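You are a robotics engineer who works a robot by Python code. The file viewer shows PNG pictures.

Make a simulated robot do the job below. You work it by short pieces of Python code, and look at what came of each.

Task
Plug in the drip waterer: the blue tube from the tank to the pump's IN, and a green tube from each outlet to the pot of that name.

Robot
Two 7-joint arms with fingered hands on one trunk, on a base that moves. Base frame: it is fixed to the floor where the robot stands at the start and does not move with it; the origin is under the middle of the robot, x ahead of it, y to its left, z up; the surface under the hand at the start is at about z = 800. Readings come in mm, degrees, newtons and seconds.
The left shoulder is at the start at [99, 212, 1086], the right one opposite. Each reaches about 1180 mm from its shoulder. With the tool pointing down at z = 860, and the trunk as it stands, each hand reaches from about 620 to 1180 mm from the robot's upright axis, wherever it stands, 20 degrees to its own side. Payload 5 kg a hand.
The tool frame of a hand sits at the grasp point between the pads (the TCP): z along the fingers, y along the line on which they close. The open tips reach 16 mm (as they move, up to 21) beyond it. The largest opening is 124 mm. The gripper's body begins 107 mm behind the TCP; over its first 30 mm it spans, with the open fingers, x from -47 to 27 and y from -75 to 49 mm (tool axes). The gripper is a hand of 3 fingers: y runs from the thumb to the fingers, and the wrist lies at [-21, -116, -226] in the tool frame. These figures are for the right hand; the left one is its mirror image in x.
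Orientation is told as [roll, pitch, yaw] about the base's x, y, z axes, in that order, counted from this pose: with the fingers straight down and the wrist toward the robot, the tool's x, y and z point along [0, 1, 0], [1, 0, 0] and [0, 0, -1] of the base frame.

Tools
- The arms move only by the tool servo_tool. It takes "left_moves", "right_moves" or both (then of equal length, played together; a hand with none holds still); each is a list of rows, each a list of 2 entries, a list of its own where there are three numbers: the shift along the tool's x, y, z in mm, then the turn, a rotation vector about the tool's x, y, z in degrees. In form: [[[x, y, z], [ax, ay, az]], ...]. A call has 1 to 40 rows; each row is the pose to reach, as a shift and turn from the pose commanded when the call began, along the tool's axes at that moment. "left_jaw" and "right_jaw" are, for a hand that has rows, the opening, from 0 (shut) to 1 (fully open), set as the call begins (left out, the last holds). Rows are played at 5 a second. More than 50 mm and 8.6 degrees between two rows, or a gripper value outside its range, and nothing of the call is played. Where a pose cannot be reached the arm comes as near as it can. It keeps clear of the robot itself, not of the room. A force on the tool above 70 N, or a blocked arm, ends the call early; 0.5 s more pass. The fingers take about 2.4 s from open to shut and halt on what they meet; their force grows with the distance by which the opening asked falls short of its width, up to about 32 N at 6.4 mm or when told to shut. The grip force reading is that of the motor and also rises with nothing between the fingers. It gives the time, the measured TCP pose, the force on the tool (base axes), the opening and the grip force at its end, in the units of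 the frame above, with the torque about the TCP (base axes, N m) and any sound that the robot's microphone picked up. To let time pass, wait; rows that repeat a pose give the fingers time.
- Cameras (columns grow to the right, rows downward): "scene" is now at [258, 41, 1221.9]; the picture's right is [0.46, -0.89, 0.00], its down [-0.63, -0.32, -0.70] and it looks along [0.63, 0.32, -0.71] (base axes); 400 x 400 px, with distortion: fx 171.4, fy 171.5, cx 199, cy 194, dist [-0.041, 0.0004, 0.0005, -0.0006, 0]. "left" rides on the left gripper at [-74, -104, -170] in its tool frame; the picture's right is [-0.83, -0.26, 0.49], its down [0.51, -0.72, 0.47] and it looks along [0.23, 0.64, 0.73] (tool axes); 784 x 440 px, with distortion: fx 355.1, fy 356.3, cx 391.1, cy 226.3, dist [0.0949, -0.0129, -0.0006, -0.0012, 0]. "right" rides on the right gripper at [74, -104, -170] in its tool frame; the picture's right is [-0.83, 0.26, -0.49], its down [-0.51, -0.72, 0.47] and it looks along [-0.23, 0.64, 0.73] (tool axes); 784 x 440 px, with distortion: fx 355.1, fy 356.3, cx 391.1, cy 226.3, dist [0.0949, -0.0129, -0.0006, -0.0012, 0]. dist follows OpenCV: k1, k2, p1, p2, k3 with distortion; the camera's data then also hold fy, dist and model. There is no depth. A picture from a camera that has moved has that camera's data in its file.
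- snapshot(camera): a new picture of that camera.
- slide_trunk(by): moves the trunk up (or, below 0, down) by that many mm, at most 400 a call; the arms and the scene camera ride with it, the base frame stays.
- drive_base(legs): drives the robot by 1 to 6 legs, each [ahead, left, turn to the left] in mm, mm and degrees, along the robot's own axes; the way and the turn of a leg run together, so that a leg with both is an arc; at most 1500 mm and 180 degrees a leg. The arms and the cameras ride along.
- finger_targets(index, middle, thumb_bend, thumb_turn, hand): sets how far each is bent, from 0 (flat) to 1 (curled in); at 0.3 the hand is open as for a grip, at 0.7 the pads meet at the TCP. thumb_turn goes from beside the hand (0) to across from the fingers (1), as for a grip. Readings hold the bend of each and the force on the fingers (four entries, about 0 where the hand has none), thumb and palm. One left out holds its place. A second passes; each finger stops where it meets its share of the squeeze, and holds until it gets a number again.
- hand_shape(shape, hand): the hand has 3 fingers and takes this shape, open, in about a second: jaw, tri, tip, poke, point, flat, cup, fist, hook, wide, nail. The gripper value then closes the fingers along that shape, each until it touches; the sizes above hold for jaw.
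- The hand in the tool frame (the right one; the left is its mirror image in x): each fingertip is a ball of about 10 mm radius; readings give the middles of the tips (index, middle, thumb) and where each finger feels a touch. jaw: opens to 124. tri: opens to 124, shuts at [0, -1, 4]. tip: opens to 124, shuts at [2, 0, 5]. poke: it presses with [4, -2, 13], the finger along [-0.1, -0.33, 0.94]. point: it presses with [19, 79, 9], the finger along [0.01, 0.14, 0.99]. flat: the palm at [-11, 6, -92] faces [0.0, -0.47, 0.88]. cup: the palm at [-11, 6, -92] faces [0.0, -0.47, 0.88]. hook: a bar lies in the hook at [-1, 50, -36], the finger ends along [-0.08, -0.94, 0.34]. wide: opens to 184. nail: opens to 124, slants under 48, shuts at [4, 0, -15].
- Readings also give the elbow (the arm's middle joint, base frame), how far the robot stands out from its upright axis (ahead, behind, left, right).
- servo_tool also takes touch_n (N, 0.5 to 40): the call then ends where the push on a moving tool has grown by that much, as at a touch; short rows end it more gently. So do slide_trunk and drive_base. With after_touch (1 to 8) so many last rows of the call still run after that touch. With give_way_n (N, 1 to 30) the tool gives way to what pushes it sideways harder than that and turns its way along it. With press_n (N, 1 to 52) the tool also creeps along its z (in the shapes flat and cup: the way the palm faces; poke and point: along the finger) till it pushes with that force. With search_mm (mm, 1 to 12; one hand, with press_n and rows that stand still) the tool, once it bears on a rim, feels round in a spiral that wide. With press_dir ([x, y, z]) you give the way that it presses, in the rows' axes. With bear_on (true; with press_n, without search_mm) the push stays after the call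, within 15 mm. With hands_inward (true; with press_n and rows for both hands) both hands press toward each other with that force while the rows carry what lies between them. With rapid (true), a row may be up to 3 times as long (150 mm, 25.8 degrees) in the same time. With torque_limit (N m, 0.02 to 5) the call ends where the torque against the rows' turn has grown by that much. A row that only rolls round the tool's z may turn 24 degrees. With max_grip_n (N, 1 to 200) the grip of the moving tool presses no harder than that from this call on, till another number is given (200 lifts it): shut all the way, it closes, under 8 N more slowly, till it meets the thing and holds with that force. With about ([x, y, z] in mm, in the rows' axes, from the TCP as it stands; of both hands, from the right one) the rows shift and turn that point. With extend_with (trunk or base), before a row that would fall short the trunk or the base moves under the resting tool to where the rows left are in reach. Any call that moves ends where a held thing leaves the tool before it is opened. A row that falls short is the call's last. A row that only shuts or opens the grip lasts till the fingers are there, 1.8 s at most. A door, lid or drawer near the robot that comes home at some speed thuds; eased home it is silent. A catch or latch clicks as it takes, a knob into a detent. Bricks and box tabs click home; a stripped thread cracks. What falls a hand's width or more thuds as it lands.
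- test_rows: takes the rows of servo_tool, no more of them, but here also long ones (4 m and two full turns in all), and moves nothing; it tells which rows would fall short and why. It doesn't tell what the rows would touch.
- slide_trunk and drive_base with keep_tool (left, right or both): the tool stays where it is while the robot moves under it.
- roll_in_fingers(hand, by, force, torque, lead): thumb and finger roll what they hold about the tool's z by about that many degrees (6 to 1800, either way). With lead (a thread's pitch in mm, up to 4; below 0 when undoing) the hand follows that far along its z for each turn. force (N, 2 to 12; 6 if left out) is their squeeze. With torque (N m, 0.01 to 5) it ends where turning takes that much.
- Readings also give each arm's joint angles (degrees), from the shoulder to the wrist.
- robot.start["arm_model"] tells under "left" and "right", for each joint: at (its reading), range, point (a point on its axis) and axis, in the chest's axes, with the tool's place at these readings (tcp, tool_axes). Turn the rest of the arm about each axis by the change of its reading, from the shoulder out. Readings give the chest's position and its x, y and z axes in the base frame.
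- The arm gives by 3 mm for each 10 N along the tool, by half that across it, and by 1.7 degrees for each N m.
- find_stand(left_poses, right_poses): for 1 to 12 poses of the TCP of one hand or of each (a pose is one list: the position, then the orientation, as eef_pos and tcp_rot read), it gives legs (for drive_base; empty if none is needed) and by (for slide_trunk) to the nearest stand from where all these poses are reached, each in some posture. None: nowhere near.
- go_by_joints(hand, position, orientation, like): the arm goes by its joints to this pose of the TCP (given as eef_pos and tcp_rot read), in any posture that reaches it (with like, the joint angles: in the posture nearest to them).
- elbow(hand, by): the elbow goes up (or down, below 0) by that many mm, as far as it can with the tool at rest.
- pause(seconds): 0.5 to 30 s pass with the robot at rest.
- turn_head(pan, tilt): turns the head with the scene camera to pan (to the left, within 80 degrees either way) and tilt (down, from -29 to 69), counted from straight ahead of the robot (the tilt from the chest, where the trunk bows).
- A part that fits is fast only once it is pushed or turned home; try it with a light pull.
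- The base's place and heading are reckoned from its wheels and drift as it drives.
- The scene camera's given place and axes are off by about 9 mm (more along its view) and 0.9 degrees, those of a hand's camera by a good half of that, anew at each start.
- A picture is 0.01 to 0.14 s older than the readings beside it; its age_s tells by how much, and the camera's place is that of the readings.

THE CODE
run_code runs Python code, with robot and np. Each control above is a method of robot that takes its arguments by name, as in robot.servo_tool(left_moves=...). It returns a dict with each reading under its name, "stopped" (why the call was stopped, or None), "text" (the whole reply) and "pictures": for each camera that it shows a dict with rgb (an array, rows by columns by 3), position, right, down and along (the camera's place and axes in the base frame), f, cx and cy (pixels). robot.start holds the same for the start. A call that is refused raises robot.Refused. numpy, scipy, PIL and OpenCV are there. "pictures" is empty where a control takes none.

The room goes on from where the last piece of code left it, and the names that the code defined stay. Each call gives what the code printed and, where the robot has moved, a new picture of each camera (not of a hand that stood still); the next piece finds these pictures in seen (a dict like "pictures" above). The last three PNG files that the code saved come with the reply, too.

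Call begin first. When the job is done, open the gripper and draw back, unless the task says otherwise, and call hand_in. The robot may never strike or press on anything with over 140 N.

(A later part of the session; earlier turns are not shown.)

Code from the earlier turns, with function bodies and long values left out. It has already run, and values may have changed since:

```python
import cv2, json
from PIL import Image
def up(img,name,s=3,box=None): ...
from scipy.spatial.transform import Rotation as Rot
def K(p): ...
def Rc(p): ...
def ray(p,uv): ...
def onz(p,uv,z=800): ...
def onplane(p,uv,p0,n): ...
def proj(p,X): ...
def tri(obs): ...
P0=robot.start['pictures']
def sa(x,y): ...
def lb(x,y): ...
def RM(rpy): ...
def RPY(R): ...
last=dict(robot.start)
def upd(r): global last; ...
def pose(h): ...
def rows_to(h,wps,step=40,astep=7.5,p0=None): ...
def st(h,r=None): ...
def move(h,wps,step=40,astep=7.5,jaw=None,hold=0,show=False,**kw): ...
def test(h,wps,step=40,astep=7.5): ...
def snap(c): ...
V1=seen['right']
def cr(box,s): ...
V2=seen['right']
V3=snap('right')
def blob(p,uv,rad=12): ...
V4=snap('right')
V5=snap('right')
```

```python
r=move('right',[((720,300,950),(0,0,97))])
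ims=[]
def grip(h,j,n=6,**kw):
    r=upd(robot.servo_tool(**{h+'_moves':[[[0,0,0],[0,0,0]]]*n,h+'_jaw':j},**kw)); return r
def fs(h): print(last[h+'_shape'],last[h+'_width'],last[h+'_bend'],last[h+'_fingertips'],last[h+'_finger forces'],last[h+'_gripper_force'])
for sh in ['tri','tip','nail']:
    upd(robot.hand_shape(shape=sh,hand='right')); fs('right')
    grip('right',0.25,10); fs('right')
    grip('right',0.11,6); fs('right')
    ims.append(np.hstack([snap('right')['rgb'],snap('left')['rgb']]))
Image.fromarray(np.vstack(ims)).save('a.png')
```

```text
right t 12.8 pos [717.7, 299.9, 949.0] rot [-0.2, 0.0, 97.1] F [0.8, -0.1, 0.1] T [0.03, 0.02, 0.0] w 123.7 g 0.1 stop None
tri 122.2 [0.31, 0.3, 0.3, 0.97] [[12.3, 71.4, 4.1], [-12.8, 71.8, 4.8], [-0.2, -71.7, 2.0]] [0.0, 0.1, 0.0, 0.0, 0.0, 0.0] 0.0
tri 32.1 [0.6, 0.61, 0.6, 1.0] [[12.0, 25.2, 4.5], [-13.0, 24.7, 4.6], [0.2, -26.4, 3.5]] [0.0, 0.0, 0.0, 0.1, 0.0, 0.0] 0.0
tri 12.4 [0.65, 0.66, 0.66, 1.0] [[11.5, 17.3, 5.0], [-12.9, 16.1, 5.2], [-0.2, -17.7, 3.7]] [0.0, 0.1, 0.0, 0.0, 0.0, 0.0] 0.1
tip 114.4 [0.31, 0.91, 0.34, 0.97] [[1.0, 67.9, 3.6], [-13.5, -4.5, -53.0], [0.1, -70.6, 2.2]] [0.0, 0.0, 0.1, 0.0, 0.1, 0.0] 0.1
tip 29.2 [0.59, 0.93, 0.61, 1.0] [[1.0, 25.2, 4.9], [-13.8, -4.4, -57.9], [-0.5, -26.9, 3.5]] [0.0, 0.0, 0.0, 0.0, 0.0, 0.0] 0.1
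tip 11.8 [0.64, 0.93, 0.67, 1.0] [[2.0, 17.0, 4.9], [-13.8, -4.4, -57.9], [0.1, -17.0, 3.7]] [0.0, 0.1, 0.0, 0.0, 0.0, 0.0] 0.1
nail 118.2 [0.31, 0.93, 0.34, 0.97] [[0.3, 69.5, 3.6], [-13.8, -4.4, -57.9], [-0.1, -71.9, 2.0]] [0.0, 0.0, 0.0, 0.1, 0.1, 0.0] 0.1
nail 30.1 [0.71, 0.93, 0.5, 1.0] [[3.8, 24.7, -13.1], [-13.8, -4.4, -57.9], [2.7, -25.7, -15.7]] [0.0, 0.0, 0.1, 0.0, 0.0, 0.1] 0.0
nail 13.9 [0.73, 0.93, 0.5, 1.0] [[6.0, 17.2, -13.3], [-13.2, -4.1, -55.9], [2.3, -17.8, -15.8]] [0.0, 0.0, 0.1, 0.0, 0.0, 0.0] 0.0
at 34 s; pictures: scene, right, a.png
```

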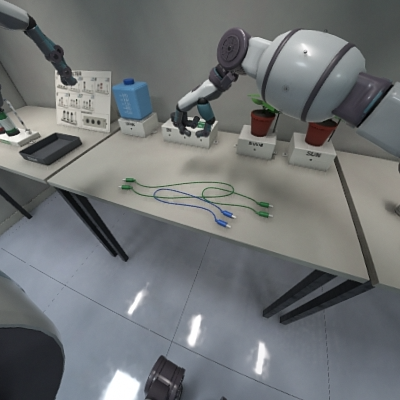

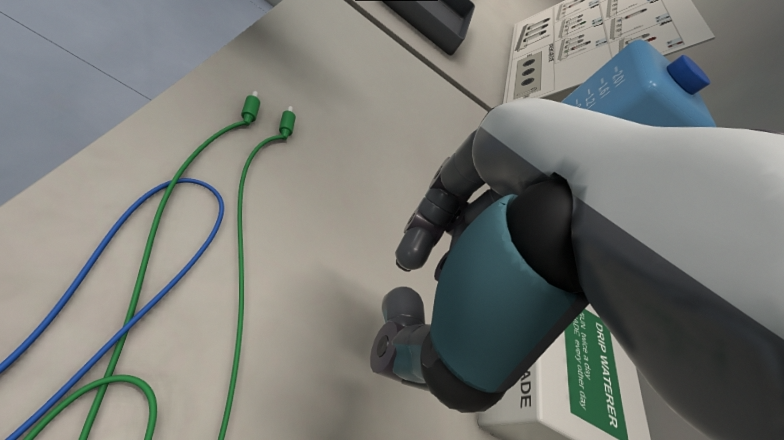

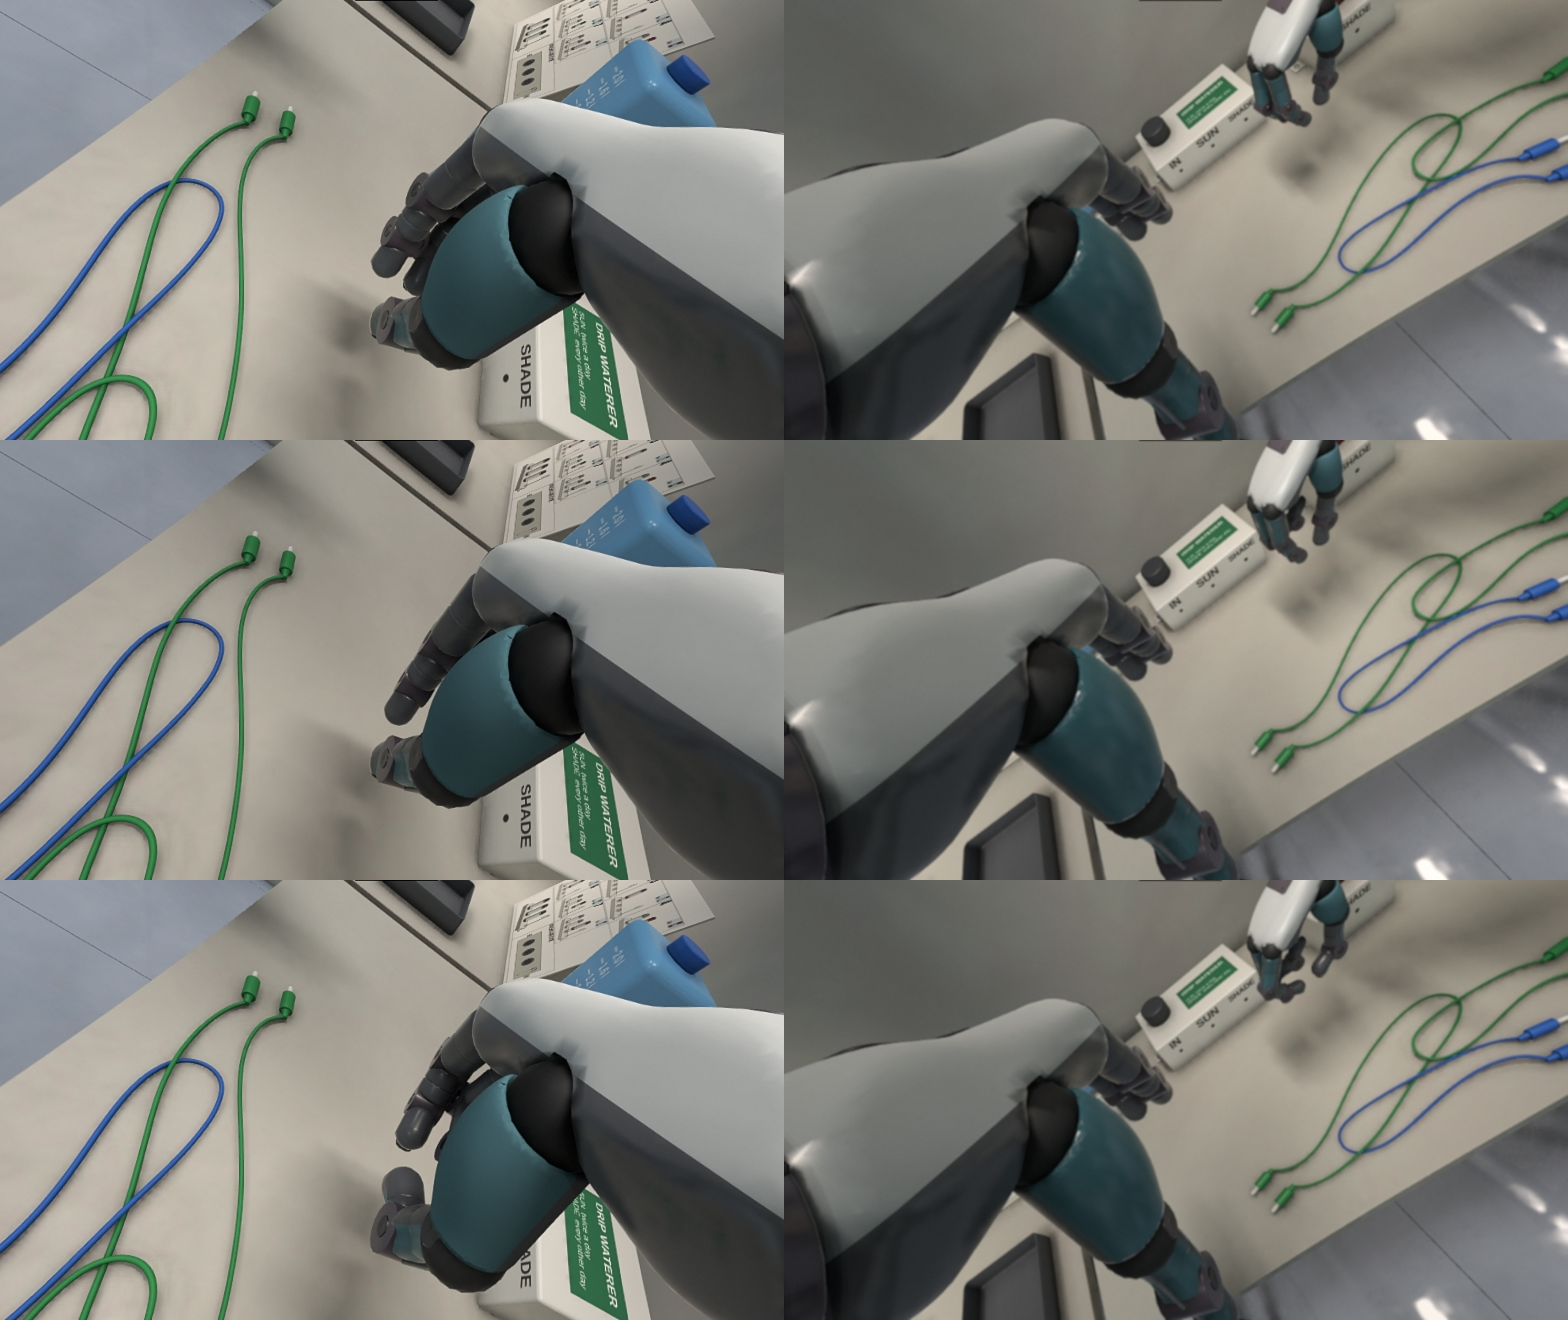

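```python
def GR(h,az,th):
    d=np.array([np.cos(np.radians(az)),np.sin(np.radians(az)),0]);u=np.array([0,0,1.]);t=np.radians(th)
    z=d*np.sin(t)-u*np.cos(t);x=d*np.cos(t)+u*np.sin(t)
    if h=='left': x=-x
    return np.array([x,np.cross(z,x),z]).T
for th in (35,45):
  print('=====',th)
  for h,pk,az,ins in [('left',(535,118,812),-93,(810,730,848)),('left',(575,115,812),-93,(850,515,848)),('left',(625,15,812),-85,(875,365,848)),('left',(668,22,812),-85,(915,128,848)),('right',(526,477,812),100,(862,441,848)),('right',(562,494,812),100,(935,-90,848))]:
    print('--',h,pk,ins)
    r=robot.test_rows(**{h+'_moves':rows_to(h,[(np.add(pk,(0,0,100)),GR(h,az,th)),(pk,None),(np.add(pk,(0,0,80)),None),(np.add(ins,(-60,0,20)),GR(h,8,th)),(ins,None)],80,15)}); print(r['text'].split('fingertips')[0])
```

```text
===== 35
-- left (535, 118, 812) (810, 730, 848)
left hand would fall short: row 4, 5, 6, 7, 8, 9, 10, 11 (row 4: joint 4 at its end (1 is at the shoulder); short by 46.0 mm and 4.0 degrees; another posture of the arm reaches the last pose; with extend_with the robot looks for a place from which the rows are in reach)
left 
-- left (575, 115, 812) (850, 515, 848)
left hand would fall short: row 17 (row 17: the arm would meet the other arm; short by 61.0 mm and 0.0 degrees; the last pose is in reach with the trunk moved by -50.0 mm; with extend_with the robot looks for a place from which the rows are in reach)
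left 
-- left (625, 15, 812) (875, 365, 848)
left hand would fall short: row 18, 19 (row 18: the arm would meet the other arm; short by 37.0 mm and 9.0 degrees; the last pose is in reach with the trunk moved by 100.0 mm; with extend_with the robot looks for a place from which the rows are in reach)
left 
-- left (668, 22, 812) (915, 128, 848)
left hand would fall short: row 15, 16, 17, 18, 19 (row 15: the arm would meet the other arm; short by 31.0 mm and 14.0 degrees; another posture of the arm reaches the last pose; with extend_with the robot looks for a place from which the rows are in reach)
left 
-- right (526, 477, 812) (862, 441, 848)
right hand would fall short: row 15, 16, 17, 18 (row 15: joint 2 at its end (1 is at the shoulder); short by 11.0 mm and 4.0 degrees; no clear posture reaches the last pose from here; it does with the base 141.0 mm ahead and 141.0 to the left; with extend_with the robot looks for a place from which the rows are in reach)
right 
-- right (562, 494, 812) (935, -90, 848)
every row is in reach
right 
===== 45
-- left (535, 118, 812) (810, 730, 848)
left hand would fall short: row 4, 5, 6, 7, 8, 9, 10 (row 4: joint 4 at its end (1 is at the shoulder); short by 20.0 mm and 2.0 degrees; another posture of the arm reaches the last pose; with extend_with the robot looks for a place from which the rows are in reach)
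left 
-- left (575, 115, 812) (850, 515, 848)
left hand would fall short: row 17 (row 17: the arm would meet the other arm; short by 42.0 mm and 0.0 degrees; the last pose is in reach with the trunk moved by 50.0 mm; with extend_with the robot looks for a place from which the rows are in reach)
left 
-- left (625, 15, 812) (875, 365, 848)
left hand would fall short: row 19 (row 19: the arm would meet the other arm; short by 64.0 mm and 1.0 degrees; the last pose is in reach with the trunk moved by 50.0 mm; with extend_with the robot looks for a place from which the rows are in reach)
left 
-- left (668, 22, 812) (915, 128, 848)
left hand would fall short: row 16, 17, 18, 19 (row 16: the arm would meet the other arm; short by 22.0 mm and 10.0 degrees; another posture of the arm reaches the last pose; with extend_with the robot looks for a place from which the rows are in reach)
left 
-- right (526, 477, 812) (862, 441, 848)
right hand would fall short: row 16, 17, 18 (row 16: joint 2 at its end (1 is at the shoulder); short by 35.0 mm and 12.0 degrees; no clear posture reaches the last pose from here; it does with the base 0.0 mm ahead and 100.0 to the left and the trunk moved by -150.0; it does with the tool turned by [21.0, 3.0, 21.0] degrees about the base axes; with extend_with the robot looks for a place from which the rows are in reach)
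right 
-- right (562, 494, 812) (935, -90, 848)
every row is in reach
right
at 34 s; pictures: scene
```

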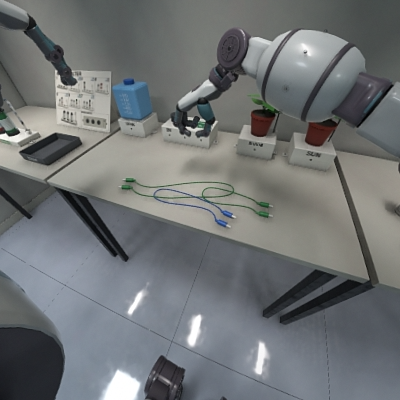

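```python
upd(robot.hand_shape(shape='tip',hand='right')); grip('right',0.25,8)
calR=[V2,V3,V4]
def look(h):
    upd(robot.pause(seconds=0.5)); p=snap(h); p['tcp']=pose(h); return p
wl=[((780,280,930),RM((0,-10,20))),((800,300,900),GR('right',40,45)),((820,330,880),GR('right',15,45))]
test('right',wl)
for w in wl:
    move('right',[w]); calR.append(look('right'))
Image.fromarray(np.vstack([p['rgb'] for p in calR[3:]])).save('a.png')
print(last['right_joint angles'],last['right_elbow'])
```

```text
every row is in reach
right fingertips at the last pose, as now bent (base frame): [[832.0, 307.0, 878.0], [772.0, 322.0, 910.0], [817.0, 356.0, 877.0]]
right t 40.9 pos [779.9, 281.0, 930.3] rot [-0.2, -9.8, 19.6] F [0.2, 0.5, 0.1] T [-0.03, 0.01, 0.01] w 30.8 g 0.1 stop None
right t 44.0 pos [799.4, 299.7, 899.9] rot [45.4, 0.2, -50.0] F [-0.5, -0.5, 0.2] T [0.01, 0.02, -0.01] w 30.8 g 0.1 stop None
right t 45.8 pos [820.0, 330.4, 879.2] rot [45.1, -0.2, -74.8] F [0.0, 0.0, 0.4] T [-0.01, 0.04, -0.01] w 30.8 g 0.1 stop None
[119.7, -16.7, -89.6, 68.0, 30.3, -111.4, 164.6] [547.0, -37.8, 1031.8]
at 46 s; pictures: scene, right, a.png
```

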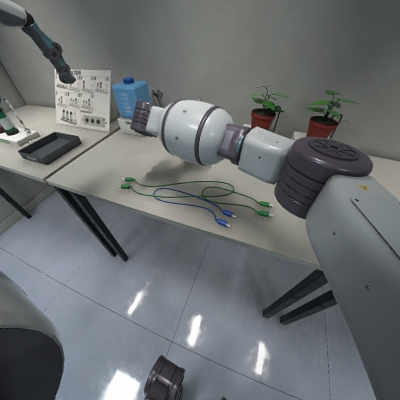

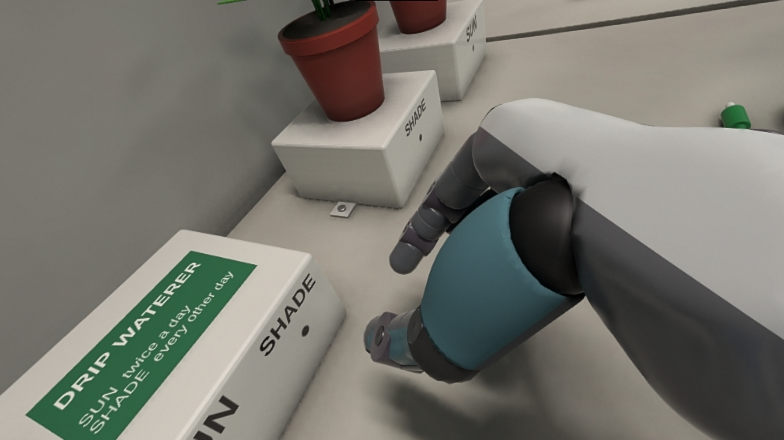

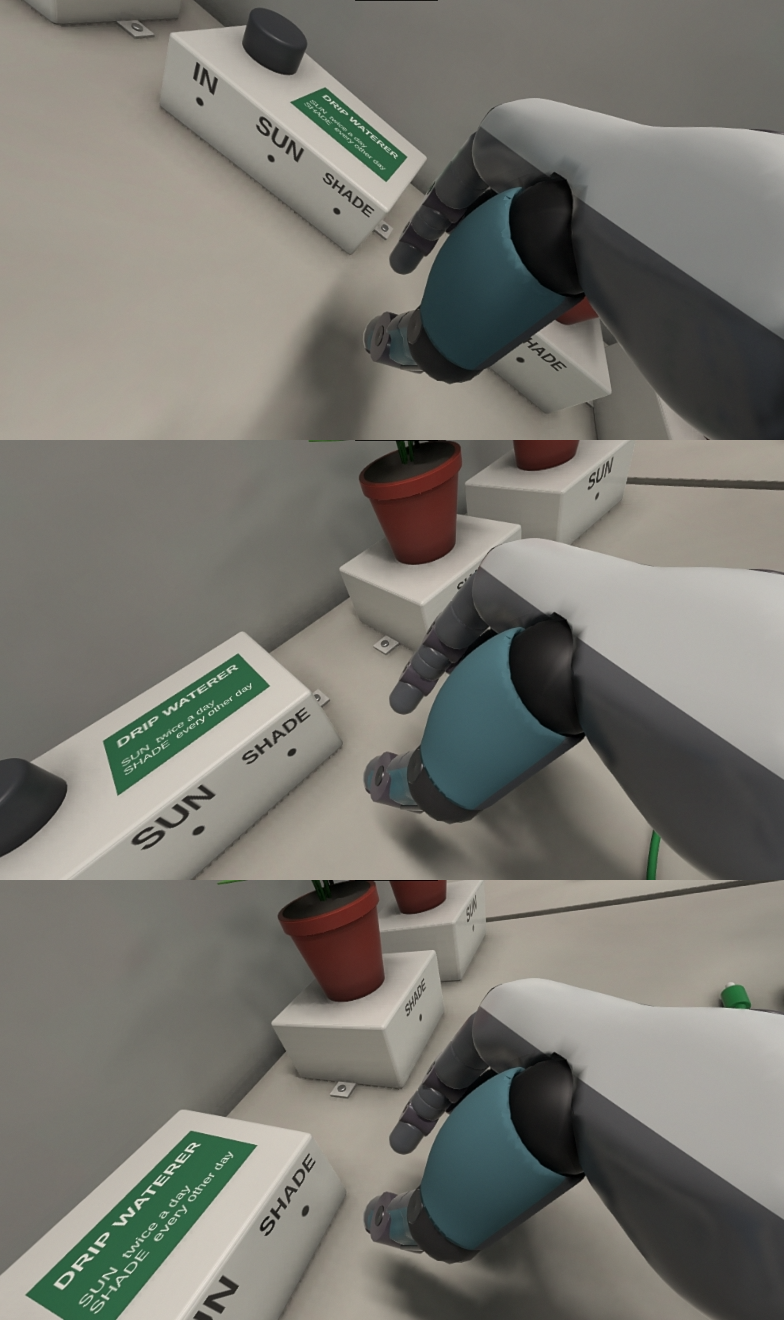

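```python
wl=[((810,200,900),GR('right',40,45)),((820,60,900),GR('right',55,35)),((830,20,900),RM((0,-15,5))),((800,-30,930),RM((0,-15,40)))]
test('right',wl)
for w in wl:
    move('right',[w]); calR.append(look('right'))
ims=[p['rgb'] for p in calR[6:]]
Image.fromarray(np.vstack([np.hstack(ims[:2]),np.hstack(ims[2:])])).save('a.png')
```

```text
every row is in reach
right fingertips at the last pose, as now bent (base frame): [[818.0, -12.0, 931.0], [794.0, -52.0, 982.0], [781.0, -45.0, 919.0]]
right t 48.2 pos [811.9, 199.0, 899.5] rot [44.8, 0.0, -50.1] F [0.0, -0.2, 0.0] T [0.01, 0.02, 0.01] w 30.8 g 0.1 stop None
right t 50.7 pos [818.2, 60.8, 900.6] rot [35.4, -0.2, -35.3] F [-0.5, 0.1, 0.3] T [-0.02, 0.0, -0.02] w 30.8 g 0.0 stop None
right t 53.6 pos [829.4, 20.3, 900.2] rot [-0.1, -14.6, 5.3] F [0.4, -0.3, 0.5] T [-0.03, 0.04, 0.03] w 30.8 g 0.0 stop None
right t 55.6 pos [800.2, -28.7, 928.3] rot [-0.1, -15.2, 40.0] F [-0.5, -0.6, 0.4] T [-0.03, 0.02, -0.01] w 30.8 g 0.1 stop None
at 56 s; pictures: scene, right, a.png
```

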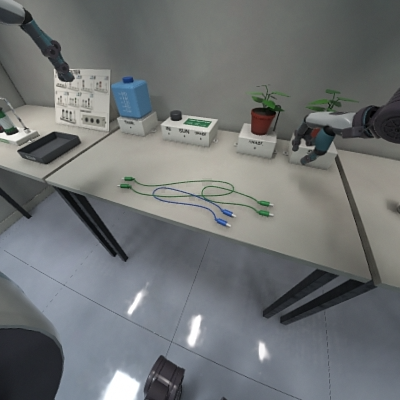

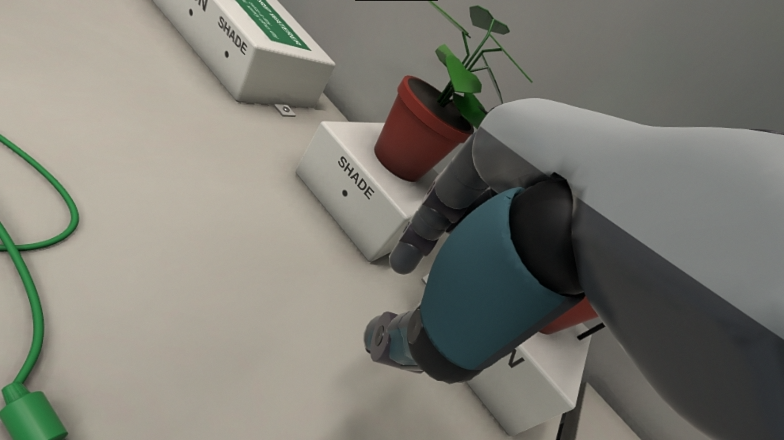

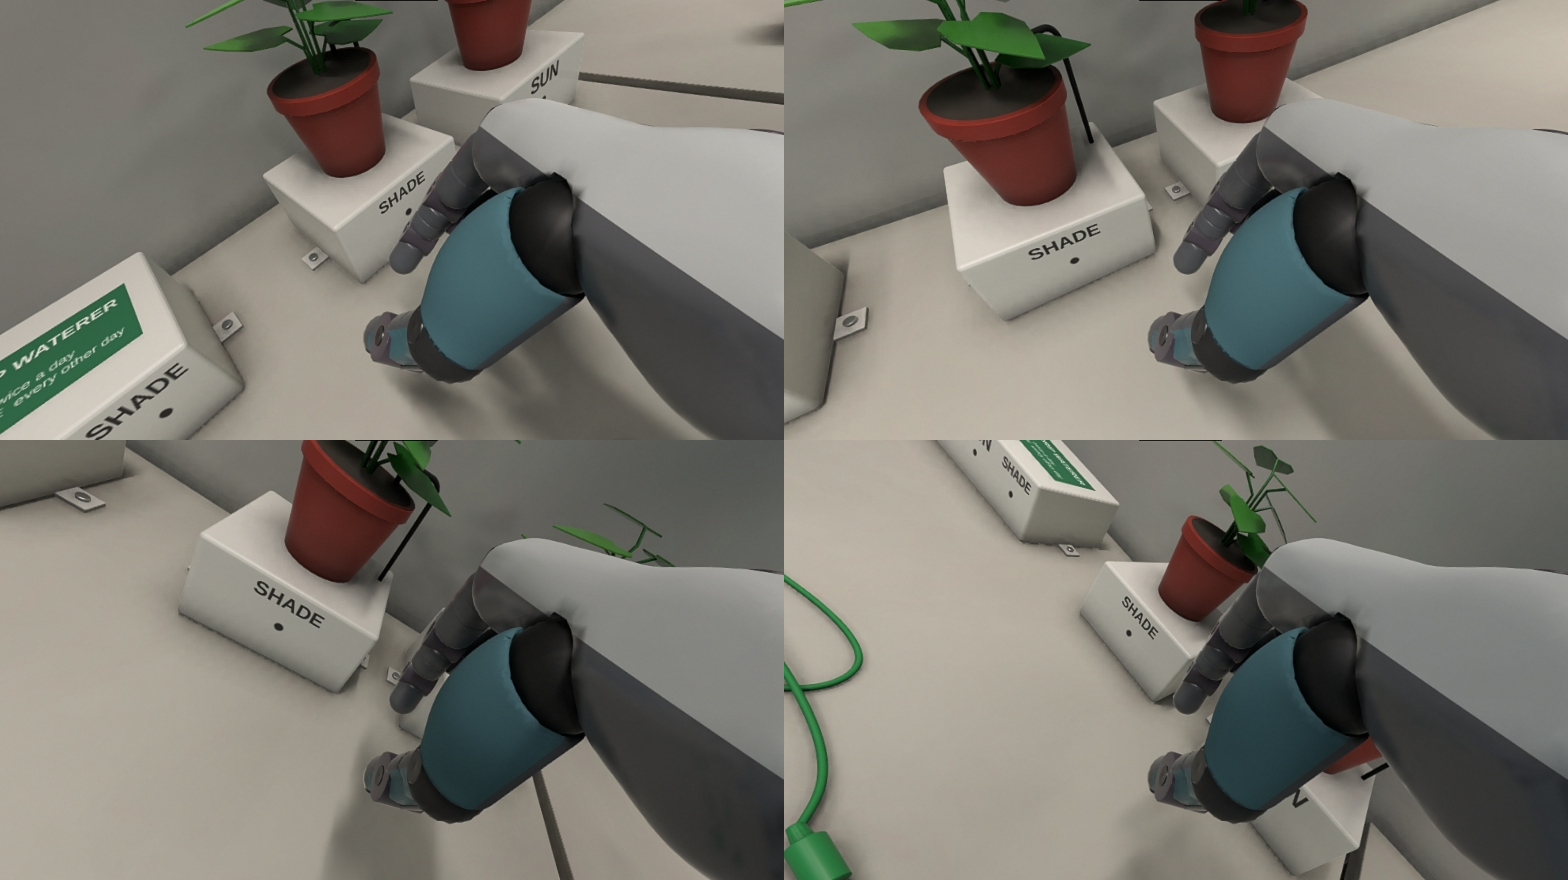

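```python
from scipy.optimize import least_squares
obsR=[(0,'IN',(360,173)),(0,'pSUN',(383,225)),(0,'pSHADE',(410,286)),(0,'TANK',(312,63)),
(1,'IN',(56,69)),(1,'pSUN',(186,139)),(1,'pSHADE',(287,193)),
(2,'IN',(294,142)),(2,'pSUN',(341,194)),(2,'pSHADE',(391,250)),(2,'TANK',(183,20)),
(3,'IN',(199,101)),(3,'pSUN',(271,158)),(3,'pSHADE',(337,211)),(3,'SHADE',(520,360)),
(4,'pSUN',(198,390)),(4,'pSHADE',(291,312)),(4,'SUN',(597,56)),
(5,'pSHADE',(305,331)),(5,'SHADE',(420,137)),(5,'SUN',(473,48)),
(6,'pSHADE',(166,412)),(6,'SHADE',(408,211)),
(7,'SHADE',(291,260)),(8,'SHADE',(278,187)),(9,'SHADE',(345,193)),(9,'pSHADE',(227,54)),(9,'pSUN',(191,12))]
OR=[(calR[i],n,blob(calR[i],uv,7 if n in('TANK','SUN') or i in (6,9) and n!='pSHADE' else 11)) for i,n,uv in obsR]
OR.append((P0['right'],'SUN',blob(P0['right'],(362,226),6)));OR.append((P0['right'],'SHADE',blob(P0['right'],(222,161),6)))
def corr(p,dl):
    q=dict(p);R=Rc(p);R2=R@Rot.from_rotvec(np.radians(dl[3:6])).as_matrix()
    q['position']=np.array(p['position'])+R@dl[:3];q['right'],q['down'],q['along']=R2.T;return q
def bundle(O,fixed={}):
    names=sorted({n for _,n,_ in O}-set(fixed))
    X0=[tri([(p,uv) for p,m,uv in O if m==n])[0] for n in names]
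    def f(x):
        P=dict(fixed);P.update({n:x[6+3*i:9+3*i] for i,n in enumerate(names)})
        return np.concatenate([proj(corr(p,x[:6]),P[n])-uv for p,n,uv in O]+[x[:3]/8,x[3:6]/1.0])
    s=least_squares(f,np.concatenate([np.zeros(6)]+X0),loss='soft_l1')
    print('delta',np.round(s.x[:6],2).tolist(),'rms',np.sqrt(np.mean(s.fun[:-6]**2)));print(np.round(s.fun[:-6].reshape(-1,2),1).tolist())
    print('sd',np.sqrt(np.diag(np.linalg.inv(s.jac.T@s.jac)))[:6].round(2).tolist())
    return s.x[:6],{n:s.x[6+3*i:9+3*i] for i,n in enumerate(names)}
dR,H=bundle(OR);print(H)
```

```text
delta [-0.85, 4.29, 0.08, -0.24, 0.06, 0.06] rms 0.6324307215497369
[[-0.1, -1.5], [0.5, -1.6], [0.4, -2.0], [-0.3, -1.0], [0.0, -0.6], [0.1, -0.6], [-0.4, -0.1], [-0.3, 0.7], [-0.2, 0.8], [-0.6, 0.6], [0.2, 0.6], [0.3, 1.1], [0.4, 0.6], [0.1, 0.6], [-0.2, 0.7], [0.4, 0.8], [0.6, 0.7], [0.0, -0.1], [-0.6, -0.4], [-0.6, 0.3], [-0.4, -0.1], [0.2, -0.5], [0.8, -0.7], [-1.2, 0.1], [-0.0, -0.1], [0.6, 0.4], [0.1, -0.7], [0.5, -0.3], [-0.2, 0.5], [-0.4, 0.2]]
sd [1.36, 1.42, 1.53, 0.2, 0.21, 0.13]
{'IN': array([869.6, 520.8, 841. ]), 'SHADE': array([923.5, 126. , 839.5]), 'SUN': array([951.4, -91.8, 841.2]), 'TANK': array([840.5, 734. , 841.9]), 'pSHADE': array([891.5, 364.2, 840.2]), 'pSUN': array([881.8, 443.3, 839.8])}
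at 56 s; pictures: none, as the robot has not moved
```

```python
move('right',[((720,-200,1020),RM((0,0,10)))])
upd(robot.hand_shape(shape='tip',hand='left')); grip('left',0.25,8)
wl=[((700,580,1020),RM((0,-10,-5))),((740,640,920),RM((0,-15,-35))),((760,560,900),RM((0,-15,0))),((770,560,900),GR('left',-25,45)),((770,640,880),GR('left',0,45))]
test('left',wl)
```

```text
right t 57.8 pos [720.1, -199.6, 1021.7] rot [0.1, -0.6, 9.9] F [-0.5, -0.7, 0.5] T [0.05, -0.01, 0.0] w 30.8 g 0.1 stop None
every row is in reach
left fingertips at the last pose, as now bent (base frame): [[775.0, 663.0, 878.0], [721.0, 634.0, 910.0], [772.0, 612.0, 878.0]]
at 62 s; pictures: scene, right, left
```

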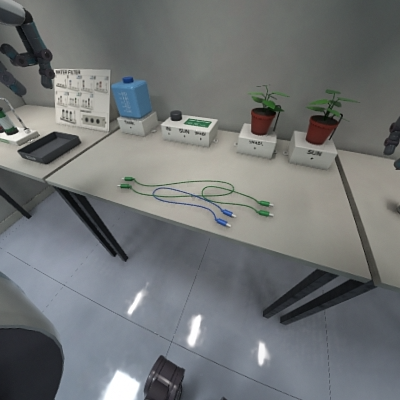

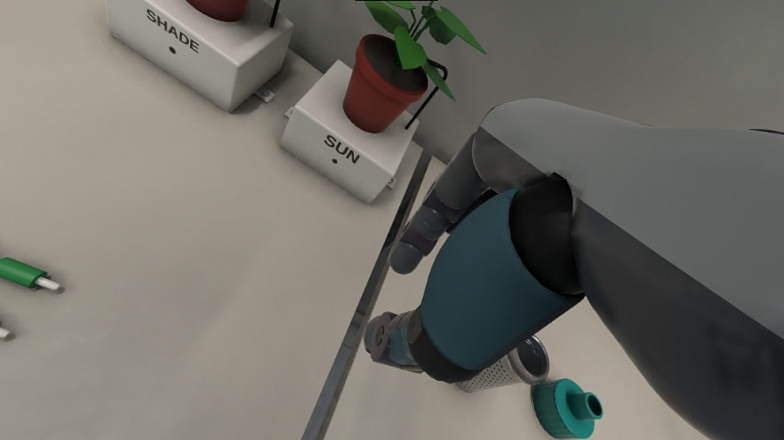

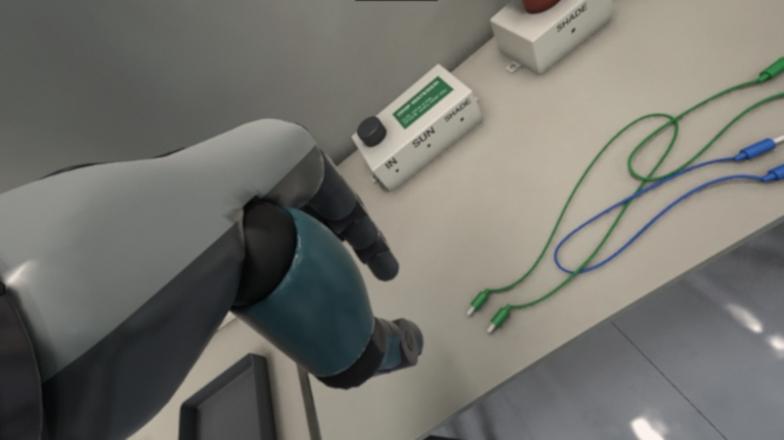

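```python
calL=[P0['left']]
wl.append(((790,440,880),GR('left',-10,40)))
for w in wl:
    move('left',[w]); calL.append(look('left'))
ims=[p['rgb'] for p in calL[1:]]
Image.fromarray(np.vstack([np.hstack(ims[:2]),np.hstack(ims[2:4]),np.hstack(ims[4:6])])).save('a.png')
print(last['left_joint angles'],last['left_elbow'])
```

```text
left t 64.2 pos [699.8, 579.6, 1019.1] rot [-0.2, -9.8, -5.2] F [0.8, 0.5, 0.6] T [0.0, 0.03, -0.01] w 29.8 g 0.0 stop None
left t 66.1 pos [739.7, 639.9, 919.8] rot [-0.3, -14.6, -35.1] F [0.5, 0.5, 0.8] T [-0.02, 0.02, -0.01] w 29.8 g 0.1 stop None
left t 68.0 pos [760.1, 559.3, 898.8] rot [0.3, -15.2, 0.0] F [-0.6, -0.1, 0.0] T [0.01, -0.01, -0.02] w 29.8 g 0.0 stop None
left t 70.9 pos [770.1, 559.0, 899.4] rot [-45.0, 0.4, 65.2] F [1.4, 0.6, 0.3] T [0.0, 0.02, -0.04] w 29.8 g 0.0 stop None
left t 72.6 pos [770.8, 639.7, 880.4] rot [-45.4, 0.3, 89.6] F [0.3, -0.7, -0.6] T [-0.03, 0.0, 0.01] w 29.8 g 0.1 stop None
left t 75.2 pos [789.9, 439.0, 880.5] rot [-39.8, 0.2, 80.2] F [-0.1, -0.4, 0.1] T [0.03, -0.02, 0.03] w 29.8 g 0.0 stop None
[-11.2, 120.1, 31.9, 118.5, 43.2, -71.1, 163.4] [309.3, 616.7, 1229.2]
at 76 s; pictures: scene, left, a.png
```

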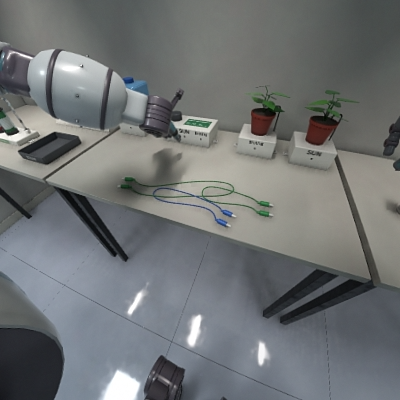

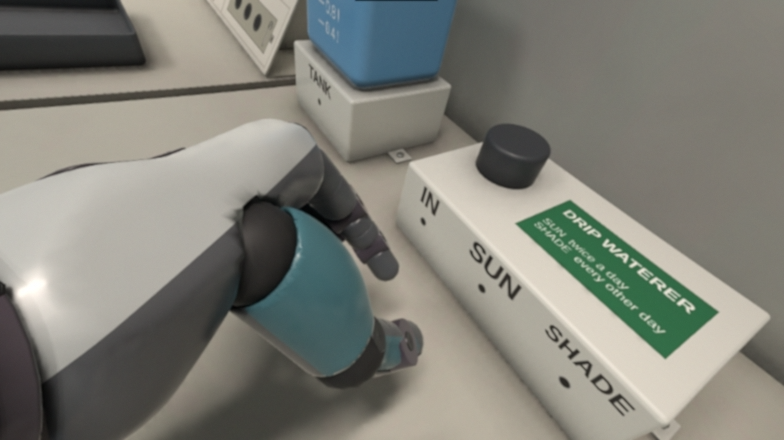

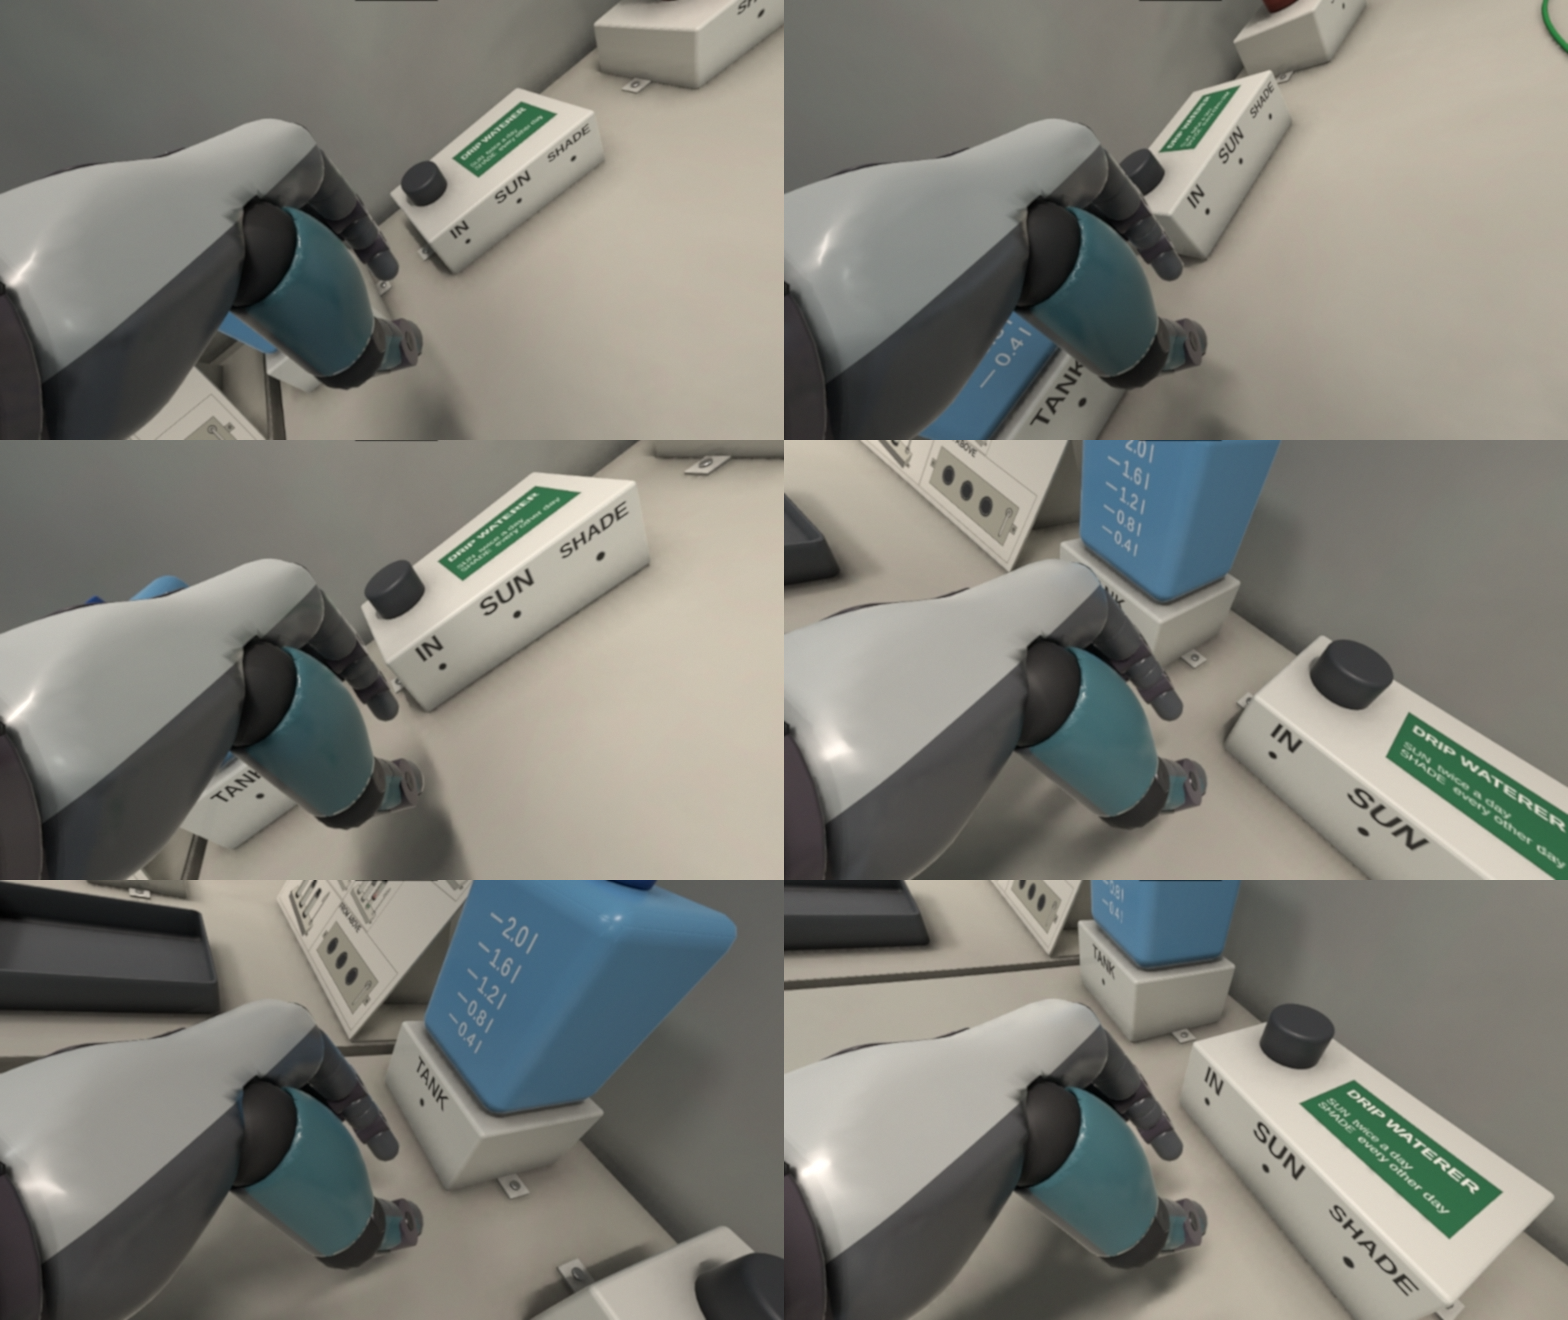

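```python
obsL=[(0,'IN',(397,170)),(0,'pSUN',(428,145)),(0,'pSHADE',(462,119)),(0,'SHADE',(573,30)),
(1,'IN',(467,241)),(1,'pSUN',(519,200)),(1,'pSHADE',(573,158)),(1,'SHADE',(761,14)),
(2,'IN',(423,211)),(2,'pSUN',(456,161)),(2,'pSHADE',(486,116)),(2,'TANK',(298,402)),
(3,'IN',(442,226)),(3,'pSUN',(517,174)),(3,'pSHADE',(600,116)),(3,'TANK',(260,356)),
(4,'IN',(489,315)),(4,'pSUN',(579,391)),(5,'TANK',(422,222)),
(6,'IN',(423,221)),(6,'pSUN',(482,289)),(6,'pSHADE',(565,382)),(6,'TANK',(319,102))]
OL=[(calL[i],n,blob(calL[i],uv,5 if i==0 else 8)) for i,n,uv in obsL]
dL,HL=bundle(OL);print(HL)
dL2,_=bundle(OL,H)
```

```text
delta [-2.69, -1.69, -9.49, -0.23, 0.03, 0.09] rms 0.17207194002043721
[[-0.1, 0.1], [-0.1, 0.1], [-0.1, -0.1], [0.1, 0.1], [0.3, 0.2], [0.3, -0.0], [0.1, -0.2], [-0.0, -0.1], [-0.3, 0.0], [-0.3, 0.1], [-0.3, 0.1], [-0.2, 0.1], [-0.0, 0.0], [0.1, 0.1], [0.3, 0.2], [0.3, -0.4], [0.2, 0.2], [0.1, 0.1], [-0.4, 0.0], [-0.0, -0.1], [-0.0, -0.1], [-0.0, -0.1], [-0.0, -0.1]]
sd [1.48, 1.51, 2.62, 0.15, 0.2, 0.26]
{'IN': array([871.8, 524.8, 838.5]), 'SHADE': array([923.3, 127.2, 837.1]), 'TANK': array([843.2, 743.5, 839. ]), 'pSHADE': array([893.2, 365.3, 837.6]), 'pSUN': array([882.5, 445.1, 838. ])}
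delta [-1.34, 0.69, -8.19, 0.1, 0.15, -0.35] rms 2.2073057756098406
[[0.2, -0.1], [-0.3, 0.3], [-0.4, 0.5], [-0.1, 1.2], [1.2, -0.8], [0.0, -0.4], [0.1, -0.2], [-0.5, 0.6], [0.3, -3.7], [-0.9, -1.6], [-0.5, -1.4], [2.1, -9.7], [1.0, -2.7], [0.0, -1.8], [0.8, -1.7], [0.9, -4.2], [1.0, 4.1], [0.6, 3.4], [-0.8, 4.9], [-1.5, 1.2], [-1.2, 0.8], [-1.6, 1.8], [-0.8, 1.1]]
sd [1.01, 1.4, 1.06, 0.17, 0.14, 0.14]
at 76 s; pictures: none, as the robot has not moved
```

```python
def bundle2(OR,OL):
    O=[(0,)+o for o in OR]+[(1,)+o for o in OL]
    names=sorted({o[2] for o in O})
    X0=[tri([(p,uv) for _,p,m,uv in O if m==n])[0] for n in names]
    def f(x):
        P={n:x[12+3*i:15+3*i] for i,n in enumerate(names)}
        return np.concatenate([(proj(corr(p,x[6*c:6*c+6]),P[n])-uv)*2 for c,p,n,uv in O]+[x[:3]/4,x[3:6]/.5,x[6:9]/4,x[9:12]/.5])
    s=least_squares(f,np.concatenate([np.zeros(12)]+X0),loss='soft_l1')
    print(np.round(s.x[:12],2).tolist(),'rms',np.sqrt(np.mean(s.fun[:-12]**2))/2);print(np.round(s.fun[:-12].reshape(-1,2)/2,1).tolist())
    return s.x[:6],s.x[6:12],{n:s.x[12+3*i:15+3*i] for i,n in enumerate(names)}
OR2=[o for o in OR if o[0] is not V2]
dR1,HR=bundle(OR2);print(HR)
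dRj,dLj,HJ=bundle2(OR2,OL);print(HJ)
def drawtips(p,h,dl,col,img,s,box):
    P,R=p['tcp'];q=corr(p,dl)
    for t in last[h+'_fingertips'][::2]:
        X=P+R@np.array(t);uv=proj(q,X);rad=355*10/np.linalg.norm(X-q['position'])
        cv2.circle(img,(int((uv[0]-box[0]+.5)*s),int((uv[1]-box[1]+.5)*s)),int(rad*s),col,1)
out=[]
for h,p,ds in [('right',look('right'),(np.zeros(6),dR1,dRj)),('left',look('left'),(np.zeros(6),dL,dLj))]:
    box=(340,220,450,380);img=cv2.resize(p['rgb'][box[1]:box[3],box[0]:box[2]],None,fx=6,fy=6,interpolation=cv2.INTER_CUBIC)
    for dl,col in zip(ds,[(255,0,0),(0,255,0),(255,255,0)]): drawtips(p,h,dl,col,img,6,box)
    out.append(img)
Image.fromarray(np.hstack(out)).save('a.png');fs('left');fs('right')
```

```text
delta [-0.09, 3.45, -1.12, -0.36, -0.06, 0.17] rms 0.436170735240605
[[-0.1, -0.4], [0.0, -0.5], [-0.4, -0.2], [-0.2, -0.0], [-0.1, 0.2], [-0.5, -0.2], [-0.0, -0.0], [0.2, 0.7], [0.4, 0.3], [0.1, 0.2], [-0.1, 0.1], [0.3, 0.8], [0.4, 0.8], [-0.1, -0.1], [-0.6, -0.4], [-0.5, 0.1], [-0.3, -0.1], [0.5, -0.5], [0.7, -0.7], [-1.1, 0.5], [0.0, 0.1], [0.6, 0.1], [0.1, -1.0], [0.6, -0.3], [-0.2, 0.5], [-0.1, 0.5]]
code14:24: RuntimeWarning: invalid value encountered in sqrt
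  print('sd',np.sqrt(np.diag(np.linalg.inv(s.jac.T@s.jac)))[:6].round(2).tolist())
sd [1.4, 1.51, 1.57, 0.22, 0.21, 0.14]
{'IN': array([869.5, 521.7, 841.9]), 'SHADE': array([923. , 126.3, 840.1]), 'SUN': array([950.9, -91.4, 841. ]), 'TANK': array([  -56.4, -1178.5,  1560.6]), 'pSHADE': array([891. , 364.5, 841.2]), 'pSUN': array([881.7, 443.9, 840.5])}
[-0.14, 3.35, -1.84, -0.36, -0.09, 0.13, -3.71, -2.56, -11.59, -0.26, 0.13, -0.07] rms 0.41290327424964857
[[-0.2, -0.8], [-0.1, -0.5], [-0.3, -0.2], [-0.4, 0.2], [-0.4, 0.1], [-0.6, -0.2], [-0.5, -0.1], [0.1, 0.4], [0.2, 0.2], [0.2, 0.1], [-0.2, 0.0], [0.3, 1.2], [0.4, 0.9], [-0.1, -0.0], [-0.7, -0.0], [-0.1, 0.3], [-0.2, -0.1], [1.2, -1.0], [0.9, -0.5], [-1.0, 0.7], [0.2, 0.0], [0.6, -0.2], [0.8, -0.4], [1.1, 0.0], [-0.1, 0.3], [0.1, 0.5], [-0.2, 0.2], [-0.2, 0.2], [-0.1, 0.0], [0.2, 0.0], [-0.0, 0.4], [0.0, 0.1], [0.1, -0.1], [-0.2, -0.2], [-0.3, -0.1], [-0.3, -0.3], [0.0, -0.8], [-0.2, -0.0], [-0.1, 0.1], [-0.2, 0.2], [0.3, -0.0], [0.1, -0.5], [0.5, 0.5], [0.4, 0.3], [-0.4, 0.1], [0.4, 0.1], [0.1, -0.2], [-0.5, -0.3], [0.4, 0.1]]
{'IN': array([871.4, 524.4, 839.8]), 'SHADE': array([922.5, 126.5, 840.5]), 'SUN': array([950.7, -90.9, 841.7]), 'TANK': array([842.8, 744. , 839.6]), 'pSHADE': array([891.4, 365. , 840.7]), 'pSUN': array([881.7, 444.7, 840.1])}
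tip 29.8 [0.59, 0.93, 0.6, 1.0] [[-1.8, 24.5, 4.9], [12.3, -4.1, -55.3], [-0.2, -26.3, 2.8]] [0.0, 0.0, 0.1, 0.0, 0.0, 0.0] 0.1
tip 30.8 [0.59, 0.93, 0.61, 1.0] [[1.7, 25.3, 4.9], [-13.2, -4.1, -55.9], [-0.5, -26.4, 4.1]] [0.0, 0.0, 0.0, 0.0, 0.1, 0.0] 0.1
at 77 s; pictures: scene, a.png
```

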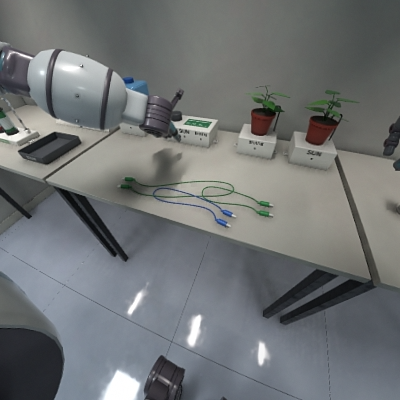

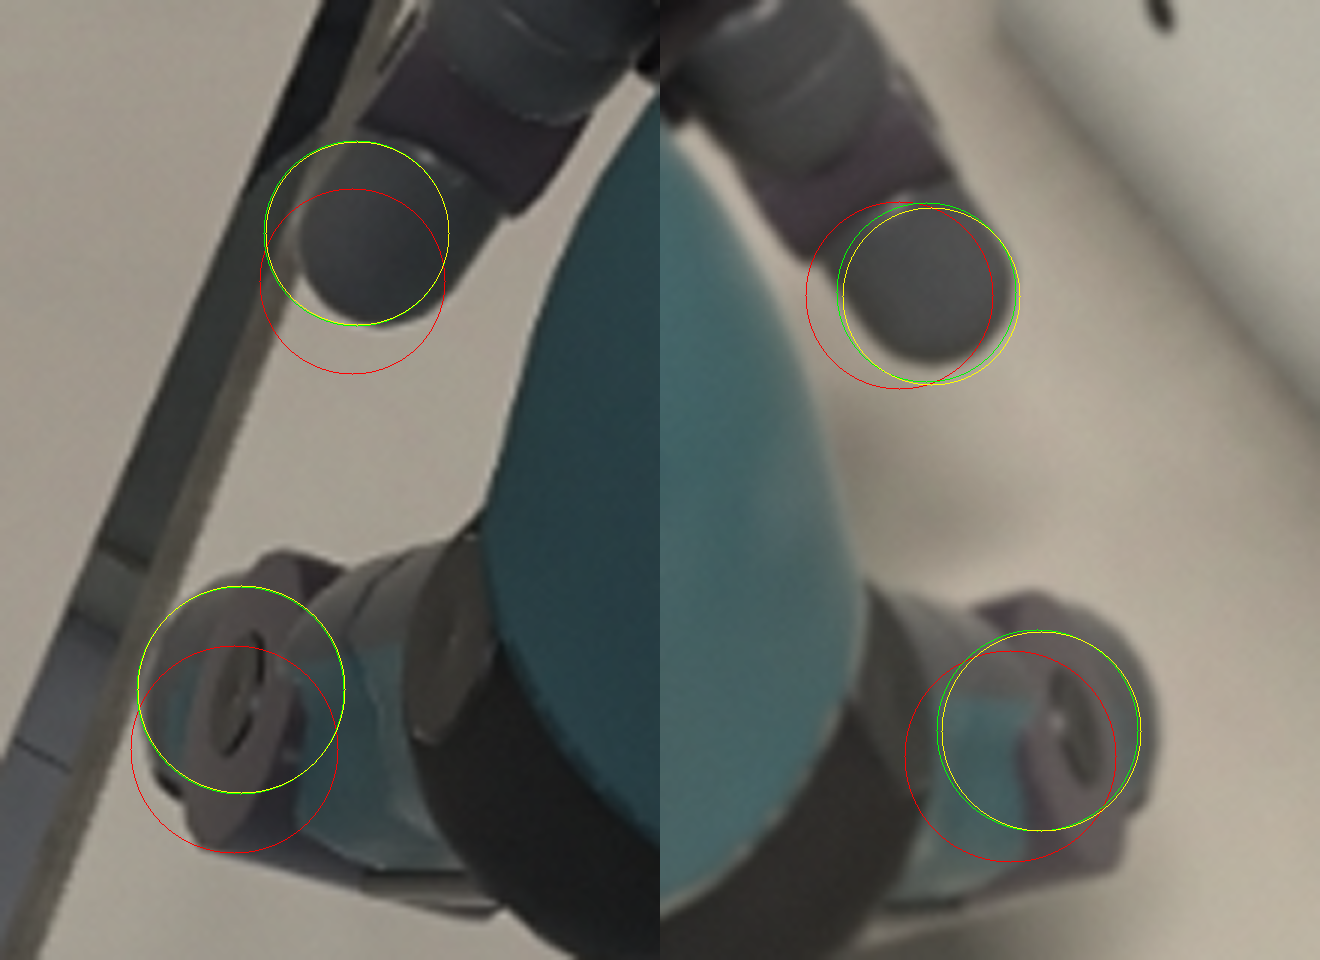

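```python
DL={'right':dRj,'left':dLj}; H=HJ; AZ=7.4
DIN=np.array([np.cos(np.radians(AZ)),np.sin(np.radians(AZ)),0]); SIDE=np.array([-DIN[1],DIN[0],0]); UP=np.array([0,0,1.])
def lookc(h):
    p=look(h); return corr(p,DL[h])
q=corr(calL[5],dLj); print('tank top edge',[onplane(q,uv,H['TANK'],DIN) for uv in [(404,141),(483,256)]])
q=corr(calR[7],dRj); print('shade top edge',[onplane(q,uv,H['SHADE'],DIN) for uv in [(175,268),(361,196)]])
q=corr(V1,dRj);c=cr((10,170),6)
for nm,pts in dict(b2=[(103,402),(262,316),(515,178),(595,130)],b1=[(466,635),(597,541),(826,392),(900,338)]).items():
    print(nm,[onz(q,c(*p),807) for p in pts])
PINCH={'left':np.array([-1.,0,4.2]),'right':np.array([1.,0,4.2])}
def at(h,X,R): return (np.array(X,float)-R@PINCH[h],R)
TH=42
Rg=GR('left',-93.5,TH)
wl=[((760,440,930),GR('left',-30,42)),at('left',(640,250,920),Rg),at('left',(577,118,860),Rg)]
test('left',wl+[at('left',(577,118,810),Rg)])
```

```text
tank top edge [array([834. , 812.2, 882.7]), array([852.7, 668. , 881.3])]
shade top edge [array([913.5, 196.4, 881.6]), array([932.1,  52.6, 879.2])]
b2 [array([536.4,  85.7, 807. ]), array([537.3,  99.9, 807. ]), array([539. , 125.8, 807. ]), array([539.2, 135.5, 807. ])]
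b1 [array([575.2,  83.3, 807. ]), array([575.7,  97.2, 807. ]), array([578.2, 123.5, 807. ]), array([578.6, 133.6, 807. ])]
every row is in reach
left fingertips at the last pose, as now bent (base frame): [[602.0, 117.0, 808.0], [577.0, 171.0, 844.0], [552.0, 123.0, 808.0]]
at 77 s; pictures: scene
```

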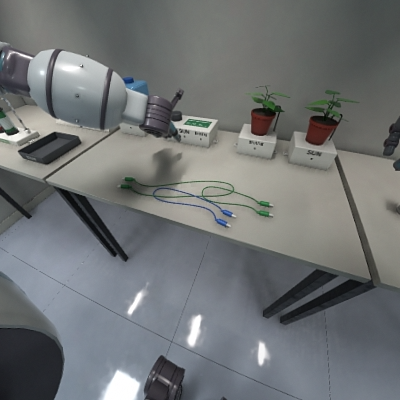

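```python
move('left',wl); print(last['left_joint angles'],last['left_elbow'])
q=lookc('left'); up(q['rgb'],'a.png',5,(330,220,560,420))
```

```text
left t 80.4 pos [578.2, 124.5, 859.6] rot [-41.7, -0.1, -3.4] F [0.0, -0.2, -0.2] T [-0.01, -0.03, -0.01] w 29.8 g 0.0 stop None
[-13.0, 111.3, 33.6, 139.7, 39.3, -22.8, 111.8] [263.7, 649.3, 1185.3]
at 81 s; pictures: scene, left, a.png
```

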